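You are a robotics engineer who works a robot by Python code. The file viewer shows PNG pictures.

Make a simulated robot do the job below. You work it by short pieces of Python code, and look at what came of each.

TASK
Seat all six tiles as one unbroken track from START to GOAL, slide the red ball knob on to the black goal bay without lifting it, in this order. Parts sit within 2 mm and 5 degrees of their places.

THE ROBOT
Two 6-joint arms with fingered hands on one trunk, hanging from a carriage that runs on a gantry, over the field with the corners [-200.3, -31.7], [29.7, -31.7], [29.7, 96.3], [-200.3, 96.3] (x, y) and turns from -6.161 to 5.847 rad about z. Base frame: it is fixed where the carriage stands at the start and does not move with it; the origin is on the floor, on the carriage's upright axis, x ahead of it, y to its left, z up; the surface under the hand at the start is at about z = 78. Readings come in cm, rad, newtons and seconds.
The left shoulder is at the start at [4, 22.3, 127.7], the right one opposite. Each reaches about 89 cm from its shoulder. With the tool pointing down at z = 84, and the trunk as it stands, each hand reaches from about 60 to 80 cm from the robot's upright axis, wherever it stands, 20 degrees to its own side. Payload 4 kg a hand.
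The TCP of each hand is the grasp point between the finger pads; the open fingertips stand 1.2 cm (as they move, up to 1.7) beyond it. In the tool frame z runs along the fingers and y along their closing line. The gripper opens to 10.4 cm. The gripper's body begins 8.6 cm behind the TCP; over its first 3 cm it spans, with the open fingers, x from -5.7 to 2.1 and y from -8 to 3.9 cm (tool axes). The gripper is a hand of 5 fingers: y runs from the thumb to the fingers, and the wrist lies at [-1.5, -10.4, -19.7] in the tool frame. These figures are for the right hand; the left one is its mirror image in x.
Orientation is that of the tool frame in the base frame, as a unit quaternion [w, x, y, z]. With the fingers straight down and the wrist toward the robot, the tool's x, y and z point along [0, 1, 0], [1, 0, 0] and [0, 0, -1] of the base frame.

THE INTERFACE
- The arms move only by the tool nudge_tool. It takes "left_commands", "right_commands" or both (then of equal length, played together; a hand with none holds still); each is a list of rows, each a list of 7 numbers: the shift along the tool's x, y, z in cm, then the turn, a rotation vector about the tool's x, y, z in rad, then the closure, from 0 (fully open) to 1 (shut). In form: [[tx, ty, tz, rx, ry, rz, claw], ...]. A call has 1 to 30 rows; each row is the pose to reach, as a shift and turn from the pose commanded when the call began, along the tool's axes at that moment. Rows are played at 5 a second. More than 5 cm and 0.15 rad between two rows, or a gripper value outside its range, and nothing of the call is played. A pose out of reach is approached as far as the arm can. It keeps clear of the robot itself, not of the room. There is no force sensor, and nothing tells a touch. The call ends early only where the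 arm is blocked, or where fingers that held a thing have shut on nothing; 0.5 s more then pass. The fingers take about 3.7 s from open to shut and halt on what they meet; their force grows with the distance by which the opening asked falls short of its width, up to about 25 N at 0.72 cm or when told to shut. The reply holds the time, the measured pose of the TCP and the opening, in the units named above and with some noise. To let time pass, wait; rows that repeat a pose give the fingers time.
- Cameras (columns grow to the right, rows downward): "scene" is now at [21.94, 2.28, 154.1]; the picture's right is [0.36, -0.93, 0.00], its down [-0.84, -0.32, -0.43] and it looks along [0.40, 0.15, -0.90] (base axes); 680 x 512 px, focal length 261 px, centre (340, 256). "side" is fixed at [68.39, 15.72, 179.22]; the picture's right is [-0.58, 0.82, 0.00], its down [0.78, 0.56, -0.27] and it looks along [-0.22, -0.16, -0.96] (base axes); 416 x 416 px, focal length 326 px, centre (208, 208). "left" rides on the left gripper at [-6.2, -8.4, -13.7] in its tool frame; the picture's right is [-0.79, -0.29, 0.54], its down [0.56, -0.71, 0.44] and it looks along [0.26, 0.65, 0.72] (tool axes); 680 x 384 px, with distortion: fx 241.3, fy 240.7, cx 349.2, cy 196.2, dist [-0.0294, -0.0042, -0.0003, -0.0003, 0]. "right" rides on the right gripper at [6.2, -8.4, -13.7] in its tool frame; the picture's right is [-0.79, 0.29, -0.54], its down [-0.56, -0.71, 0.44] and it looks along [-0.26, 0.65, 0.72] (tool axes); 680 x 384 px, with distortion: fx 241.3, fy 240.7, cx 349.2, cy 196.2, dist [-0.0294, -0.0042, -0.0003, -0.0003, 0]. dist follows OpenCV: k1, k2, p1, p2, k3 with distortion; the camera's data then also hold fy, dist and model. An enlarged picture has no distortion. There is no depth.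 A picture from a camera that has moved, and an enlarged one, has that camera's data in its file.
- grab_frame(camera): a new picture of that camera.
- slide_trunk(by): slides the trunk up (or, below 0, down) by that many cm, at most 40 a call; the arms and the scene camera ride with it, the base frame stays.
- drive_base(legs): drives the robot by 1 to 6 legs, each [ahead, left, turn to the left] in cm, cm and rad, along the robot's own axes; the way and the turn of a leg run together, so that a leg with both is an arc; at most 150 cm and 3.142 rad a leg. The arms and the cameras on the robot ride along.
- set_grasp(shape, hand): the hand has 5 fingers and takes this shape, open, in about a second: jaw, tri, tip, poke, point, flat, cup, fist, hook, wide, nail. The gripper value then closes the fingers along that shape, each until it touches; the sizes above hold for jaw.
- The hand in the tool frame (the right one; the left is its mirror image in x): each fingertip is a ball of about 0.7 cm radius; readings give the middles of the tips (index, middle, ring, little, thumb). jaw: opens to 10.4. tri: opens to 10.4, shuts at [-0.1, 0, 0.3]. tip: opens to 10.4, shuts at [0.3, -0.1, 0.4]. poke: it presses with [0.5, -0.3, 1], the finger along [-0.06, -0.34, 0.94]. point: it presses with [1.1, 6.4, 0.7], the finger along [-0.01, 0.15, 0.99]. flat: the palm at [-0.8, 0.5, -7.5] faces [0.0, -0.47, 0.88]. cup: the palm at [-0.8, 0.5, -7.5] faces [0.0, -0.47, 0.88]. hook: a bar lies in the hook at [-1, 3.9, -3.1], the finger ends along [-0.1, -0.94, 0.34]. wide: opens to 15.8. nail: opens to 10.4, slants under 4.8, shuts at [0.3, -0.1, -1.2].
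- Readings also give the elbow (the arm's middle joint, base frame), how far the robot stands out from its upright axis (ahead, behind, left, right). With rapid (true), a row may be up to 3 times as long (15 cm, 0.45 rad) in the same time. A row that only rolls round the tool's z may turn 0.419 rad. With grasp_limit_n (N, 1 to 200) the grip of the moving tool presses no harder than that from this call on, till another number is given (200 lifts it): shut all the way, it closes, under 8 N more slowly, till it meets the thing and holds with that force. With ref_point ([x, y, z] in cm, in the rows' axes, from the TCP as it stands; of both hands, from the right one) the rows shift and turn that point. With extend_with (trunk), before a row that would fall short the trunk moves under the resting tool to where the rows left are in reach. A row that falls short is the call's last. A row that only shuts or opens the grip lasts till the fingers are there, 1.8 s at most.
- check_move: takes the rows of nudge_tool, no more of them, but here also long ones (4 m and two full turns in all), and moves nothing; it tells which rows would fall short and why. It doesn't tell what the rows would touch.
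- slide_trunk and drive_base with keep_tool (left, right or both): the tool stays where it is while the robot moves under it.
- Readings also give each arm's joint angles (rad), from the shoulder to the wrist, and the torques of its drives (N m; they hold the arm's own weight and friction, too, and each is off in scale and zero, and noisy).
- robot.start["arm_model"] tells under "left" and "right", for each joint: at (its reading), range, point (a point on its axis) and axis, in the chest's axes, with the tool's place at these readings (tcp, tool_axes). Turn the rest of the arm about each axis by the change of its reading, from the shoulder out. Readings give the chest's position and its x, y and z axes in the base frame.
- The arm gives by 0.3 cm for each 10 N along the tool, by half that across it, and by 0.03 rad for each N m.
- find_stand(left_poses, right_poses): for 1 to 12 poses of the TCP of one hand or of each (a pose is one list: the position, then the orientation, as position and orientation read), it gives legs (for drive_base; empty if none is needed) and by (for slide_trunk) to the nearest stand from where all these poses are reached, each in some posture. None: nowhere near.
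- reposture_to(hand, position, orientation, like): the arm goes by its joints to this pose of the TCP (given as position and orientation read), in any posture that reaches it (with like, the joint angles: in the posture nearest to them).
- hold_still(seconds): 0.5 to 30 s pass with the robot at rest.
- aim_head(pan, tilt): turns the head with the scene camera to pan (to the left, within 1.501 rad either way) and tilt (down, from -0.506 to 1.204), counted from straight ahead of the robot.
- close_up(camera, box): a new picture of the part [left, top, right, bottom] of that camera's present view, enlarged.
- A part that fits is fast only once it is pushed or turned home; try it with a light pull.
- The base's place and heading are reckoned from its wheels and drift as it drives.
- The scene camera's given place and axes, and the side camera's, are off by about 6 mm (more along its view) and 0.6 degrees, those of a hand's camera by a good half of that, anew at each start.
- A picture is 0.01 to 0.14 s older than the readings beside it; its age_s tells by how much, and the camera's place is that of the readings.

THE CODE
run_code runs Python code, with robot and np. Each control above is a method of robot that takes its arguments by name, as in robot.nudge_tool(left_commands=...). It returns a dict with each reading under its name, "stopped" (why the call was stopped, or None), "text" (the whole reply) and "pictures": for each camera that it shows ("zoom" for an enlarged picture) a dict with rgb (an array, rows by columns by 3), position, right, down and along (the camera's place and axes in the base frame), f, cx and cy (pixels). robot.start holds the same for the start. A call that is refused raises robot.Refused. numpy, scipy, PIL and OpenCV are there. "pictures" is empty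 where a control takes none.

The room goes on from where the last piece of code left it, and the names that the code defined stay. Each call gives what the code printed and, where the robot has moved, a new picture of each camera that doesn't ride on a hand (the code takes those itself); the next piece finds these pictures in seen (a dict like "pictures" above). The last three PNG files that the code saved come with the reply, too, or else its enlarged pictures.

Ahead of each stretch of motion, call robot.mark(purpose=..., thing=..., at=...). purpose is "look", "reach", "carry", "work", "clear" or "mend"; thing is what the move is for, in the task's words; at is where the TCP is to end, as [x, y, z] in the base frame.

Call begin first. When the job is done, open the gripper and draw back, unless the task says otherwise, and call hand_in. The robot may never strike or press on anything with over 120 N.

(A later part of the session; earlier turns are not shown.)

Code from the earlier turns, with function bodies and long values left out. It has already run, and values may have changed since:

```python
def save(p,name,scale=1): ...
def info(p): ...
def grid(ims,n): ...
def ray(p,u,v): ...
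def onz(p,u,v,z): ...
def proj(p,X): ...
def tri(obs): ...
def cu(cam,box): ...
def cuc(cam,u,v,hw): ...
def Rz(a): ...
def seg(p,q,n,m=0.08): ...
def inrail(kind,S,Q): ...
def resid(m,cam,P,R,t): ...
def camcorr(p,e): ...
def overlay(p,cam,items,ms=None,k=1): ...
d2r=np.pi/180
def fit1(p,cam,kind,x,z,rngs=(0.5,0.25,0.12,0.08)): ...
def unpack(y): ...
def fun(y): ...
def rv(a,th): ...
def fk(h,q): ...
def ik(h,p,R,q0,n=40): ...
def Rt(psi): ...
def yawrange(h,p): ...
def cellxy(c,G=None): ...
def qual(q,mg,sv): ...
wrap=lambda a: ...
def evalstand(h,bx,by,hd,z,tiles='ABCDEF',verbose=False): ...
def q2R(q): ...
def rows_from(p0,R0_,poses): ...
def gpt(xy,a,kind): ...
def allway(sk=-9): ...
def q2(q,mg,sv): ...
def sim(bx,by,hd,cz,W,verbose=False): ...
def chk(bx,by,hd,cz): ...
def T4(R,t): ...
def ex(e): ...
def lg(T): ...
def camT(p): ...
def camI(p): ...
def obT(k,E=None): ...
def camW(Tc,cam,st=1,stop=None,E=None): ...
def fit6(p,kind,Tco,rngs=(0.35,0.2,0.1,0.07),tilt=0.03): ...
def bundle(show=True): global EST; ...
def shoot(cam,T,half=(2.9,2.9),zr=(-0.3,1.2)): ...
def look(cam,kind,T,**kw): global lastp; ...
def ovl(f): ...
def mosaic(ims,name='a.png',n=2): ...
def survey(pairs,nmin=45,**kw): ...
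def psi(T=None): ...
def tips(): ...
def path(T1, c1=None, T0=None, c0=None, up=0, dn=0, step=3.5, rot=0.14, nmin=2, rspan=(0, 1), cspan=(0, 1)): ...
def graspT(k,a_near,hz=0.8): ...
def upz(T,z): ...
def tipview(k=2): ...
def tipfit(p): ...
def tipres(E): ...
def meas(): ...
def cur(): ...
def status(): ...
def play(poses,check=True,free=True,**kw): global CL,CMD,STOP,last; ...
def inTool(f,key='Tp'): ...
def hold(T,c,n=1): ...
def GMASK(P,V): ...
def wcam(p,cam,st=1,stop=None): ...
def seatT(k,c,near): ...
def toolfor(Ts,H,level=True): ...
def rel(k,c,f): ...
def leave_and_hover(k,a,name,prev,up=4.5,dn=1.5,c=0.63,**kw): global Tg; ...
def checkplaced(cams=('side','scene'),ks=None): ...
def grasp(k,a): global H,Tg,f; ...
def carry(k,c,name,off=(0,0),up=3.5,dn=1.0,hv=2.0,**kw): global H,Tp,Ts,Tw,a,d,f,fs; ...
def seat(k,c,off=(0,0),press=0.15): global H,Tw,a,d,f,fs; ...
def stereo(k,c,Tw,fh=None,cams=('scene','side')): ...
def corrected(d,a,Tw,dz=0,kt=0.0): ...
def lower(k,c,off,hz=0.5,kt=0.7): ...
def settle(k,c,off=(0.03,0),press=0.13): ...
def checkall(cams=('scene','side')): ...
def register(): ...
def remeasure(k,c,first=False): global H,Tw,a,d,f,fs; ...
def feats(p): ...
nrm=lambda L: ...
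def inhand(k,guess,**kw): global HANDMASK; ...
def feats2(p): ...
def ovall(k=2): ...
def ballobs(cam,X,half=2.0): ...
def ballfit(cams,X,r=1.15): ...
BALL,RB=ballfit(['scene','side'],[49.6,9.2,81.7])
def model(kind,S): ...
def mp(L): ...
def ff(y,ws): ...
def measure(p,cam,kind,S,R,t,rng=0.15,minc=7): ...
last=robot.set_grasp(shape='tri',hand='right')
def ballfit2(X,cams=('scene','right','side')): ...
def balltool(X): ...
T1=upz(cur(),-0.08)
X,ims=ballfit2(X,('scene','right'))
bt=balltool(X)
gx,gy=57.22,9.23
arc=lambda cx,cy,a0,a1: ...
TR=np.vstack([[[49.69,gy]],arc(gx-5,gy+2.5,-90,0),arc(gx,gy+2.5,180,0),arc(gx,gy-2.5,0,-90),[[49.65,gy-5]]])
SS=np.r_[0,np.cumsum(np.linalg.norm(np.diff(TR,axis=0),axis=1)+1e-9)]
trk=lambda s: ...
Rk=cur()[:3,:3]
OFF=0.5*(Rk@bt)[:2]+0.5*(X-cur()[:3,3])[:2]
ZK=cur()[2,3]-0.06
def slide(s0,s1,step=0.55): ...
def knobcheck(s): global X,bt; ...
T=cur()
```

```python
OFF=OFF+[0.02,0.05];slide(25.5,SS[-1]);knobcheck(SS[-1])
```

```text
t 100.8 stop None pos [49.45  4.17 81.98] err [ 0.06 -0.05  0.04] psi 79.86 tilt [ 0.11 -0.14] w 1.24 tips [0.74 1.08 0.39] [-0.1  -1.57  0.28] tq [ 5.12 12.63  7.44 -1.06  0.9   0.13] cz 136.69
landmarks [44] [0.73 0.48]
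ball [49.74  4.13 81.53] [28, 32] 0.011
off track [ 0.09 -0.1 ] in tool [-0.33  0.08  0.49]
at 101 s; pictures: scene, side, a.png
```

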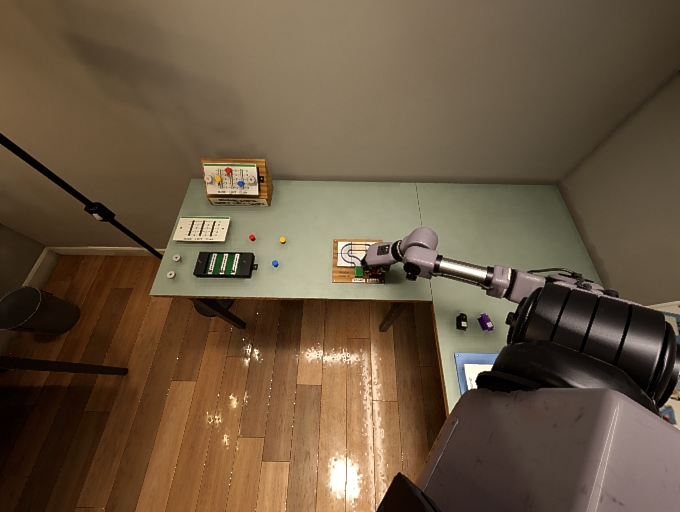

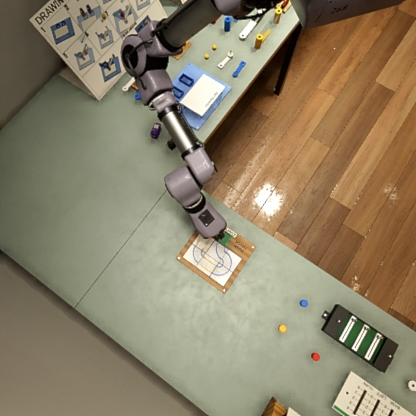

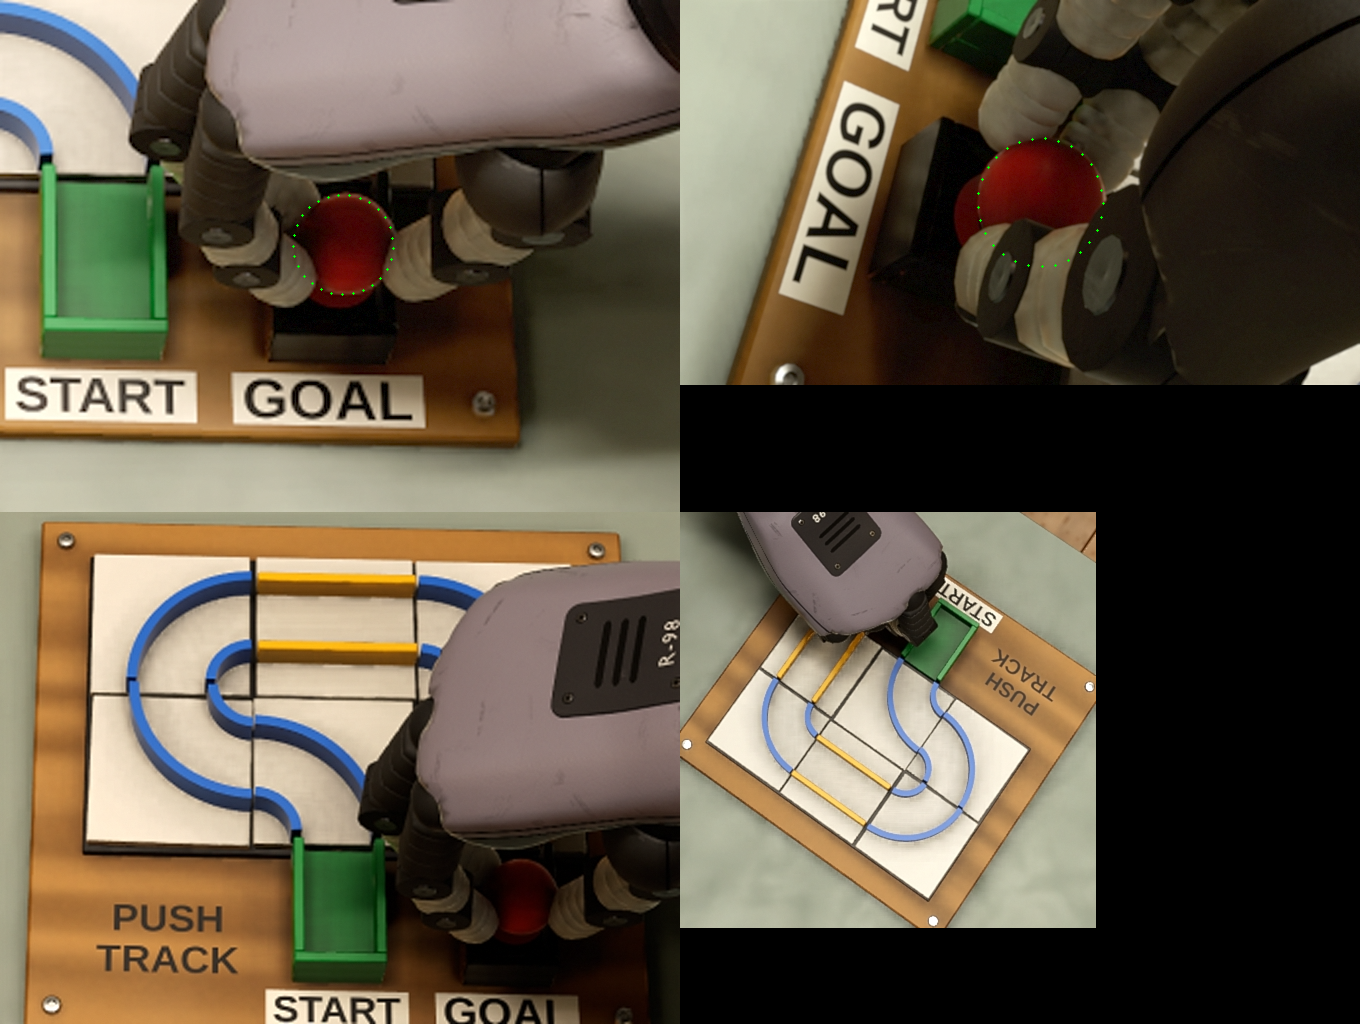

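```python
T1=cur();T1[:2,3]+=[-0.13,0.07]
Te=T4(Rt(70),[62,-9,92]);ps=path(Te,0.0,T0=T1,c0=0.62,up=6,step=3.0)
t=robot.check_move(right_commands=rows_from(cur()[:3,3],cur()[:3,:3],ps))['text'];print(t[:300])
print(sim(-2.25,2.02,53.3,136.69,[(p,psi(T4(R,p))) for p,R,c in ps],True))
for cand,a_ in(([66,-4,92],60),([68,0,96],60),([70,-3,92],55)):
    print(cand,sim(-2.25,2.02,53.3,136.69,[(p,psi(T4(R,p))) for p,R,c in path(T4(Rt(a_),cand),0.0,T0=T1,c0=0.62,up=5,step=3.0)]))
play(hold(T1,1.0),free=False)
robot.mark(purpose='clear',thing='red ball knob',at=upz(T1,6)[:3,3].tolist())
play(hold(T1,0.62),free=False);knobcheck(SS[-1])
```

```text
right hand would fall short: row 6, 7, 8, 9, 10, 11 (row 6: the arm can't take that pose from this posture; short by 2.4 cm and 0.017 rad; the last pose is in reach with the trunk moved by 5.0 cm; with extend_with the robot looks for a place from which the rows are in reach)
right fingertips at the 
[49.25  4.29 82.83] 79.983133377977 [-0.54  0.75  0.    1.95  0.84 -0.7  -0.31] 0.56 0.3
[49.25  4.29 84.61] 79.983133377977 [-0.57  0.82  0.    2.    0.83 -0.68 -0.23] 0.51 0.298
[49.62  3.91 87.16] 79.1330183019184 [-0.65  0.95  0.    2.06  0.79 -0.6  -0.06] 0.45 0.216
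[51.18  2.28 88.52] 77.82829772673641 [-0.78  1.15  0.    2.05  0.72 -0.42  0.17] 0.37 0.111
[52.98  0.41 89.12] 76.5235770113486 [-0.98  1.36  0.    1.94  0.27 -0.13  0.76] 0.17 0.021
[54.78 -1.47 89.7 ] 75.21885615047226 [-0.98  1.38  0.    1.72 -0.41  0.08  1.48] -0.03 0.0
[56.59 -3.36 90.27] 73.91413513941211 [-1.03  1.42  0.    1.7  -0.16  0.08  1.28] -0.1 0.012
[58.39 -5.24 90.85] 72.60941397406376 [-1.05  1.43  0.    1.61 -0.16  0.13  1.32] -0.15 0.018
[60.2  -7.12 91.42] 71.30469265091614 [-1.06  1.44  0.    1.53 -0.16  0.19  1.35] -0.2 0.024
[61.4  -8.37 91.81] 70.43487834635316 [-1.07  1.44  0.    1.48 -0.16  0.23  1.37] -0.23 0.03
[62. -9. 92.] 70.0 [-1.07  1.44  0.    1.46 -0.16  0.25  1.38] -0.24 0.034
-0.28568517263668824
[66, -4, 92] -0.0675235488093918
[68, 0, 96] -0.10446228511202067
[70, -3, 92] 0.1076942830051631
t 101.4 stop None pos [49.35  4.31 81.91] err [ 0.09  0.02 -0.03] psi 79.98 tilt [ 0.06 -0.09] w 1.25 tips [0.74 1.08 0.39] [-0.1  -1.57  0.28] tq [ 4.81 13.04  7.1  -0.96  0.95  0.12] cz 136.69
t 103.1 stop None pos [49.33  4.31 81.9 ] err [ 0.08  0.02 -0.04] psi 79.97 tilt [ 0.06 -0.09] w 3.77 tips [0.74 2.65 0.42] [ 0.07 -2.82  0.34] tq [ 4.37 13.88  7.13 -1.04  0.99  0.15] cz 136.69
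landmarks [38] [0.75 1.04]
ball [49.67  4.24 81.51] [51, 50] 0.018
off track [0.02 0.01] in tool [-0.27  0.01  0.4 ]
at 103 s; pictures: scene, side, a.png
```

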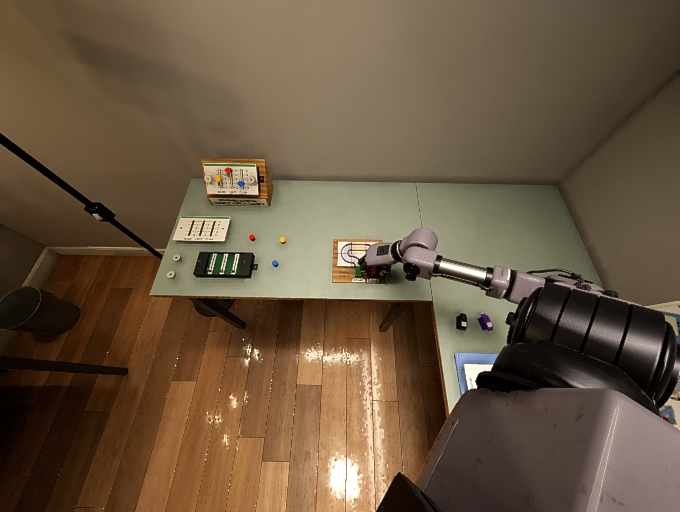

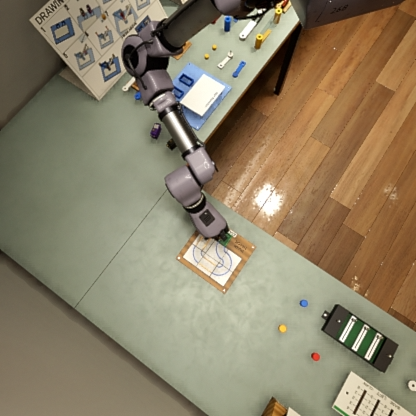

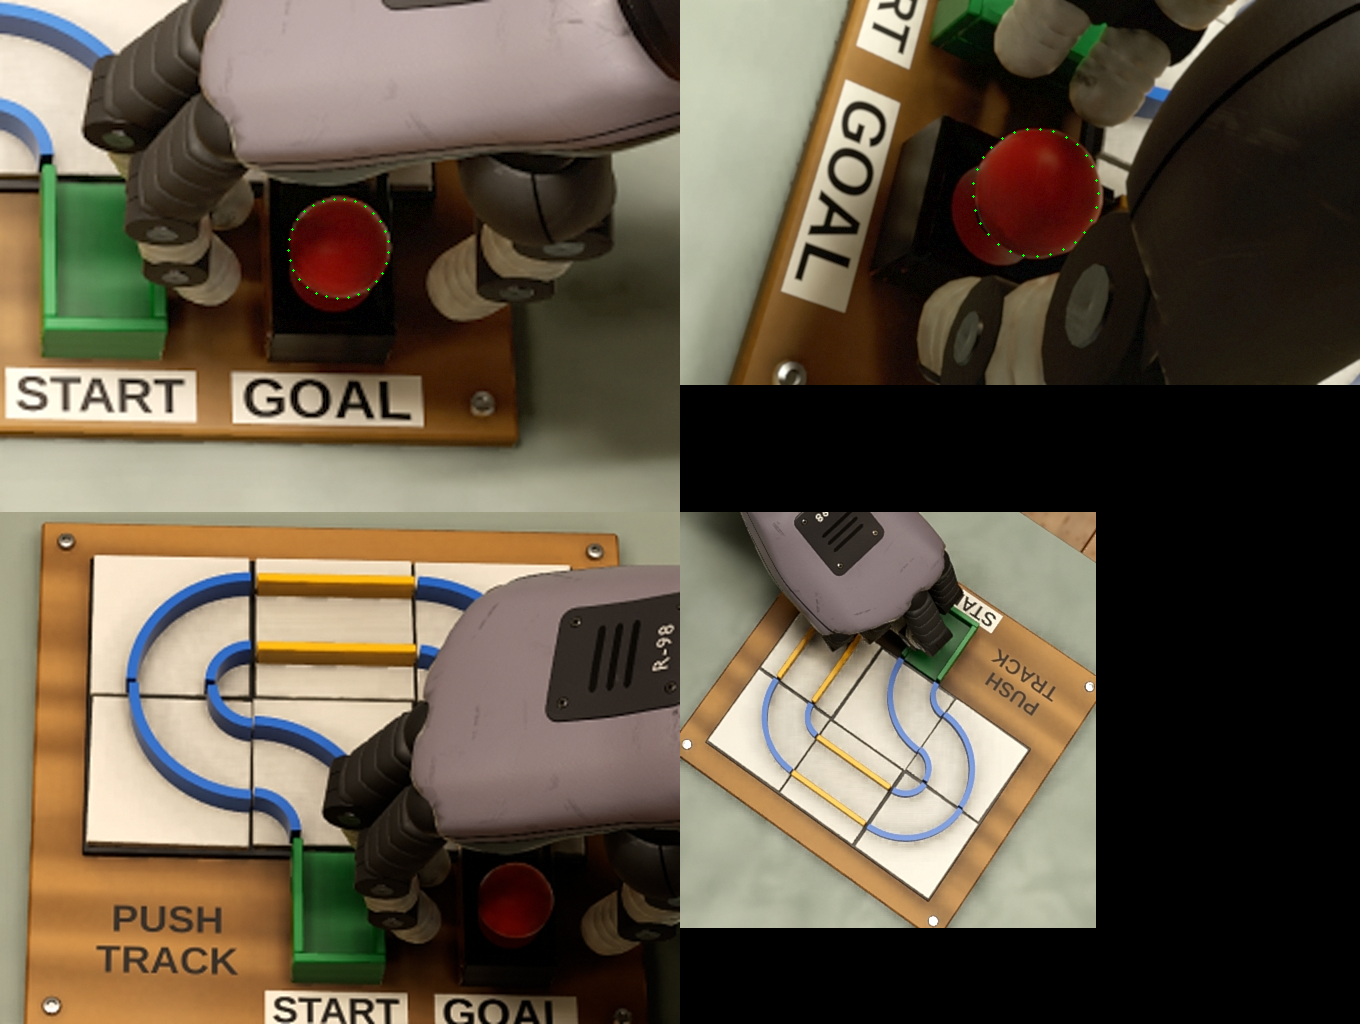

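```python
best=None
for cand,a_ in(([75,0,92],55),([76,2,93],55),([75,-2,91],60),([76,0,93],70)):
    ps=path(T4(Rt(a_),cand),0.0,up=4.5,step=3.0);v=sim(-2.25,2.02,53.3,136.69,[(p,psi(T4(R,p))) for p,R,c in ps]);print(cand,a_,v)
    if best is None or v>best[0]: best=(v,ps,cand)
robot.mark(purpose='clear',thing='red ball knob',at=best[2])
play(best[1])
ims=checkall();ballfit(['scene','side'],[49.65,4.23,81.6],RB);mosaic(ims)
```

```text
[75, 0, 92] 55 0.35881658883760653
[76, 2, 93] 55 0.3898689288802391
[75, -2, 91] 60 0.33900063598031877
[76, 0, 93] 70 0.3580521397680298
t 106.2 stop None pos [76.06  2.04 92.87] err [ 0.06  0.04 -0.13] psi 55.36 tilt [-0.25  0.32] w 9.48 tips [1.12 5.51 0.33] [-0.03 -5.55  0.36] tq [13.37 24.41  6.17 -1.15  1.05  0.2 ] cz 136.69
stereo B fm 2 [ 0.05 -0.04 -0.03] [-0.02 -0.36 -0.04] chi 2.6
stereo C fr 2 [ 0.03 -0.04 -0.05] [0.38 0.27 0.01] chi 1.8
stereo E nl 2 [ 0.    0.03 -0.03] [-0.28  0.09 -1.03] chi 1.5
stereo A nm 2 [ 0.06  0.07 -0.02] [0.33 0.44 0.06] chi 1.9
stereo F fl 2 [ 0.06  0.06 -0.04] [ 0.23  0.37 -0.03] chi 2.3
stereo D nr 2 [-0.05 -0.02 -0.03] [ 0.56 -0.38 -0.08] chi 0.8
ball [49.63  4.22 81.61] 1.053 0.006171898511692753
at 106 s; pictures: scene, side, a.png
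```

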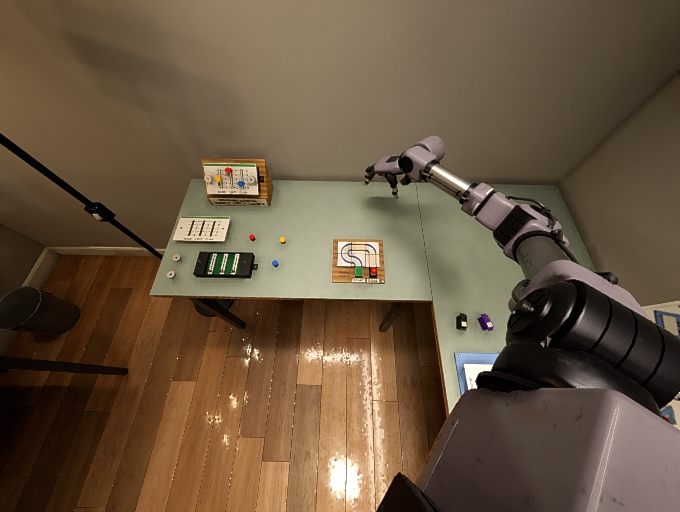

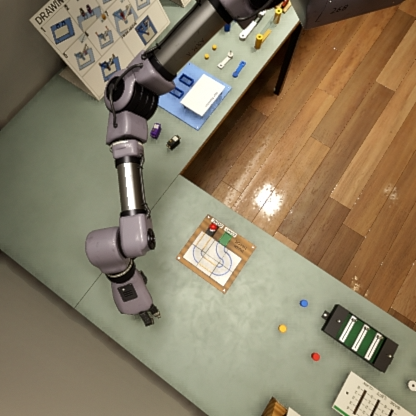

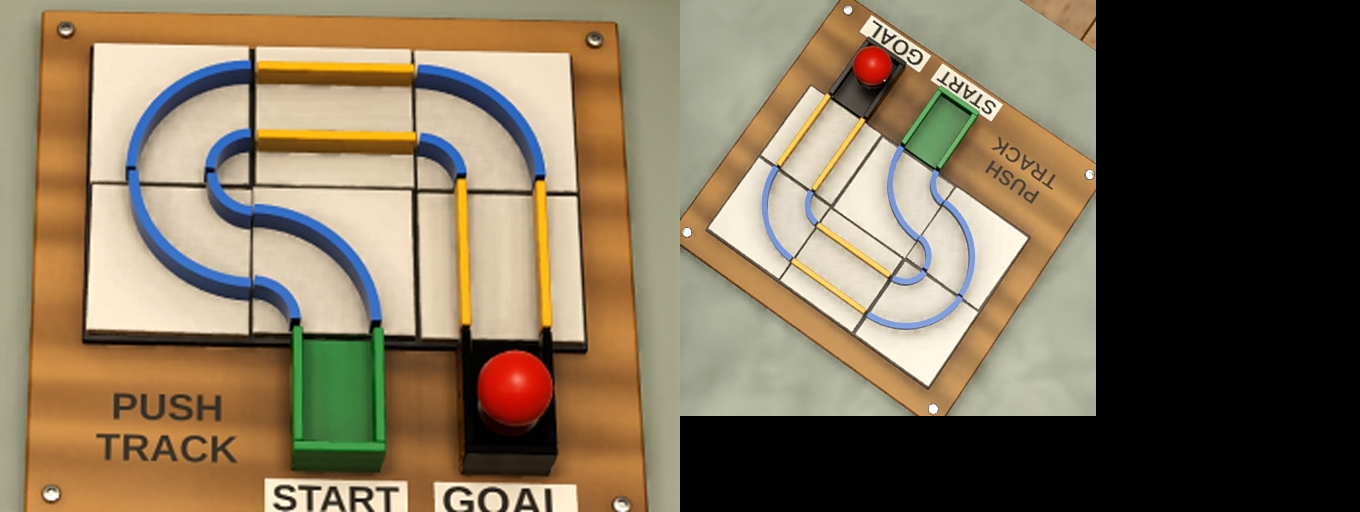

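Request:
hand_in()

```text
Handed in.
```

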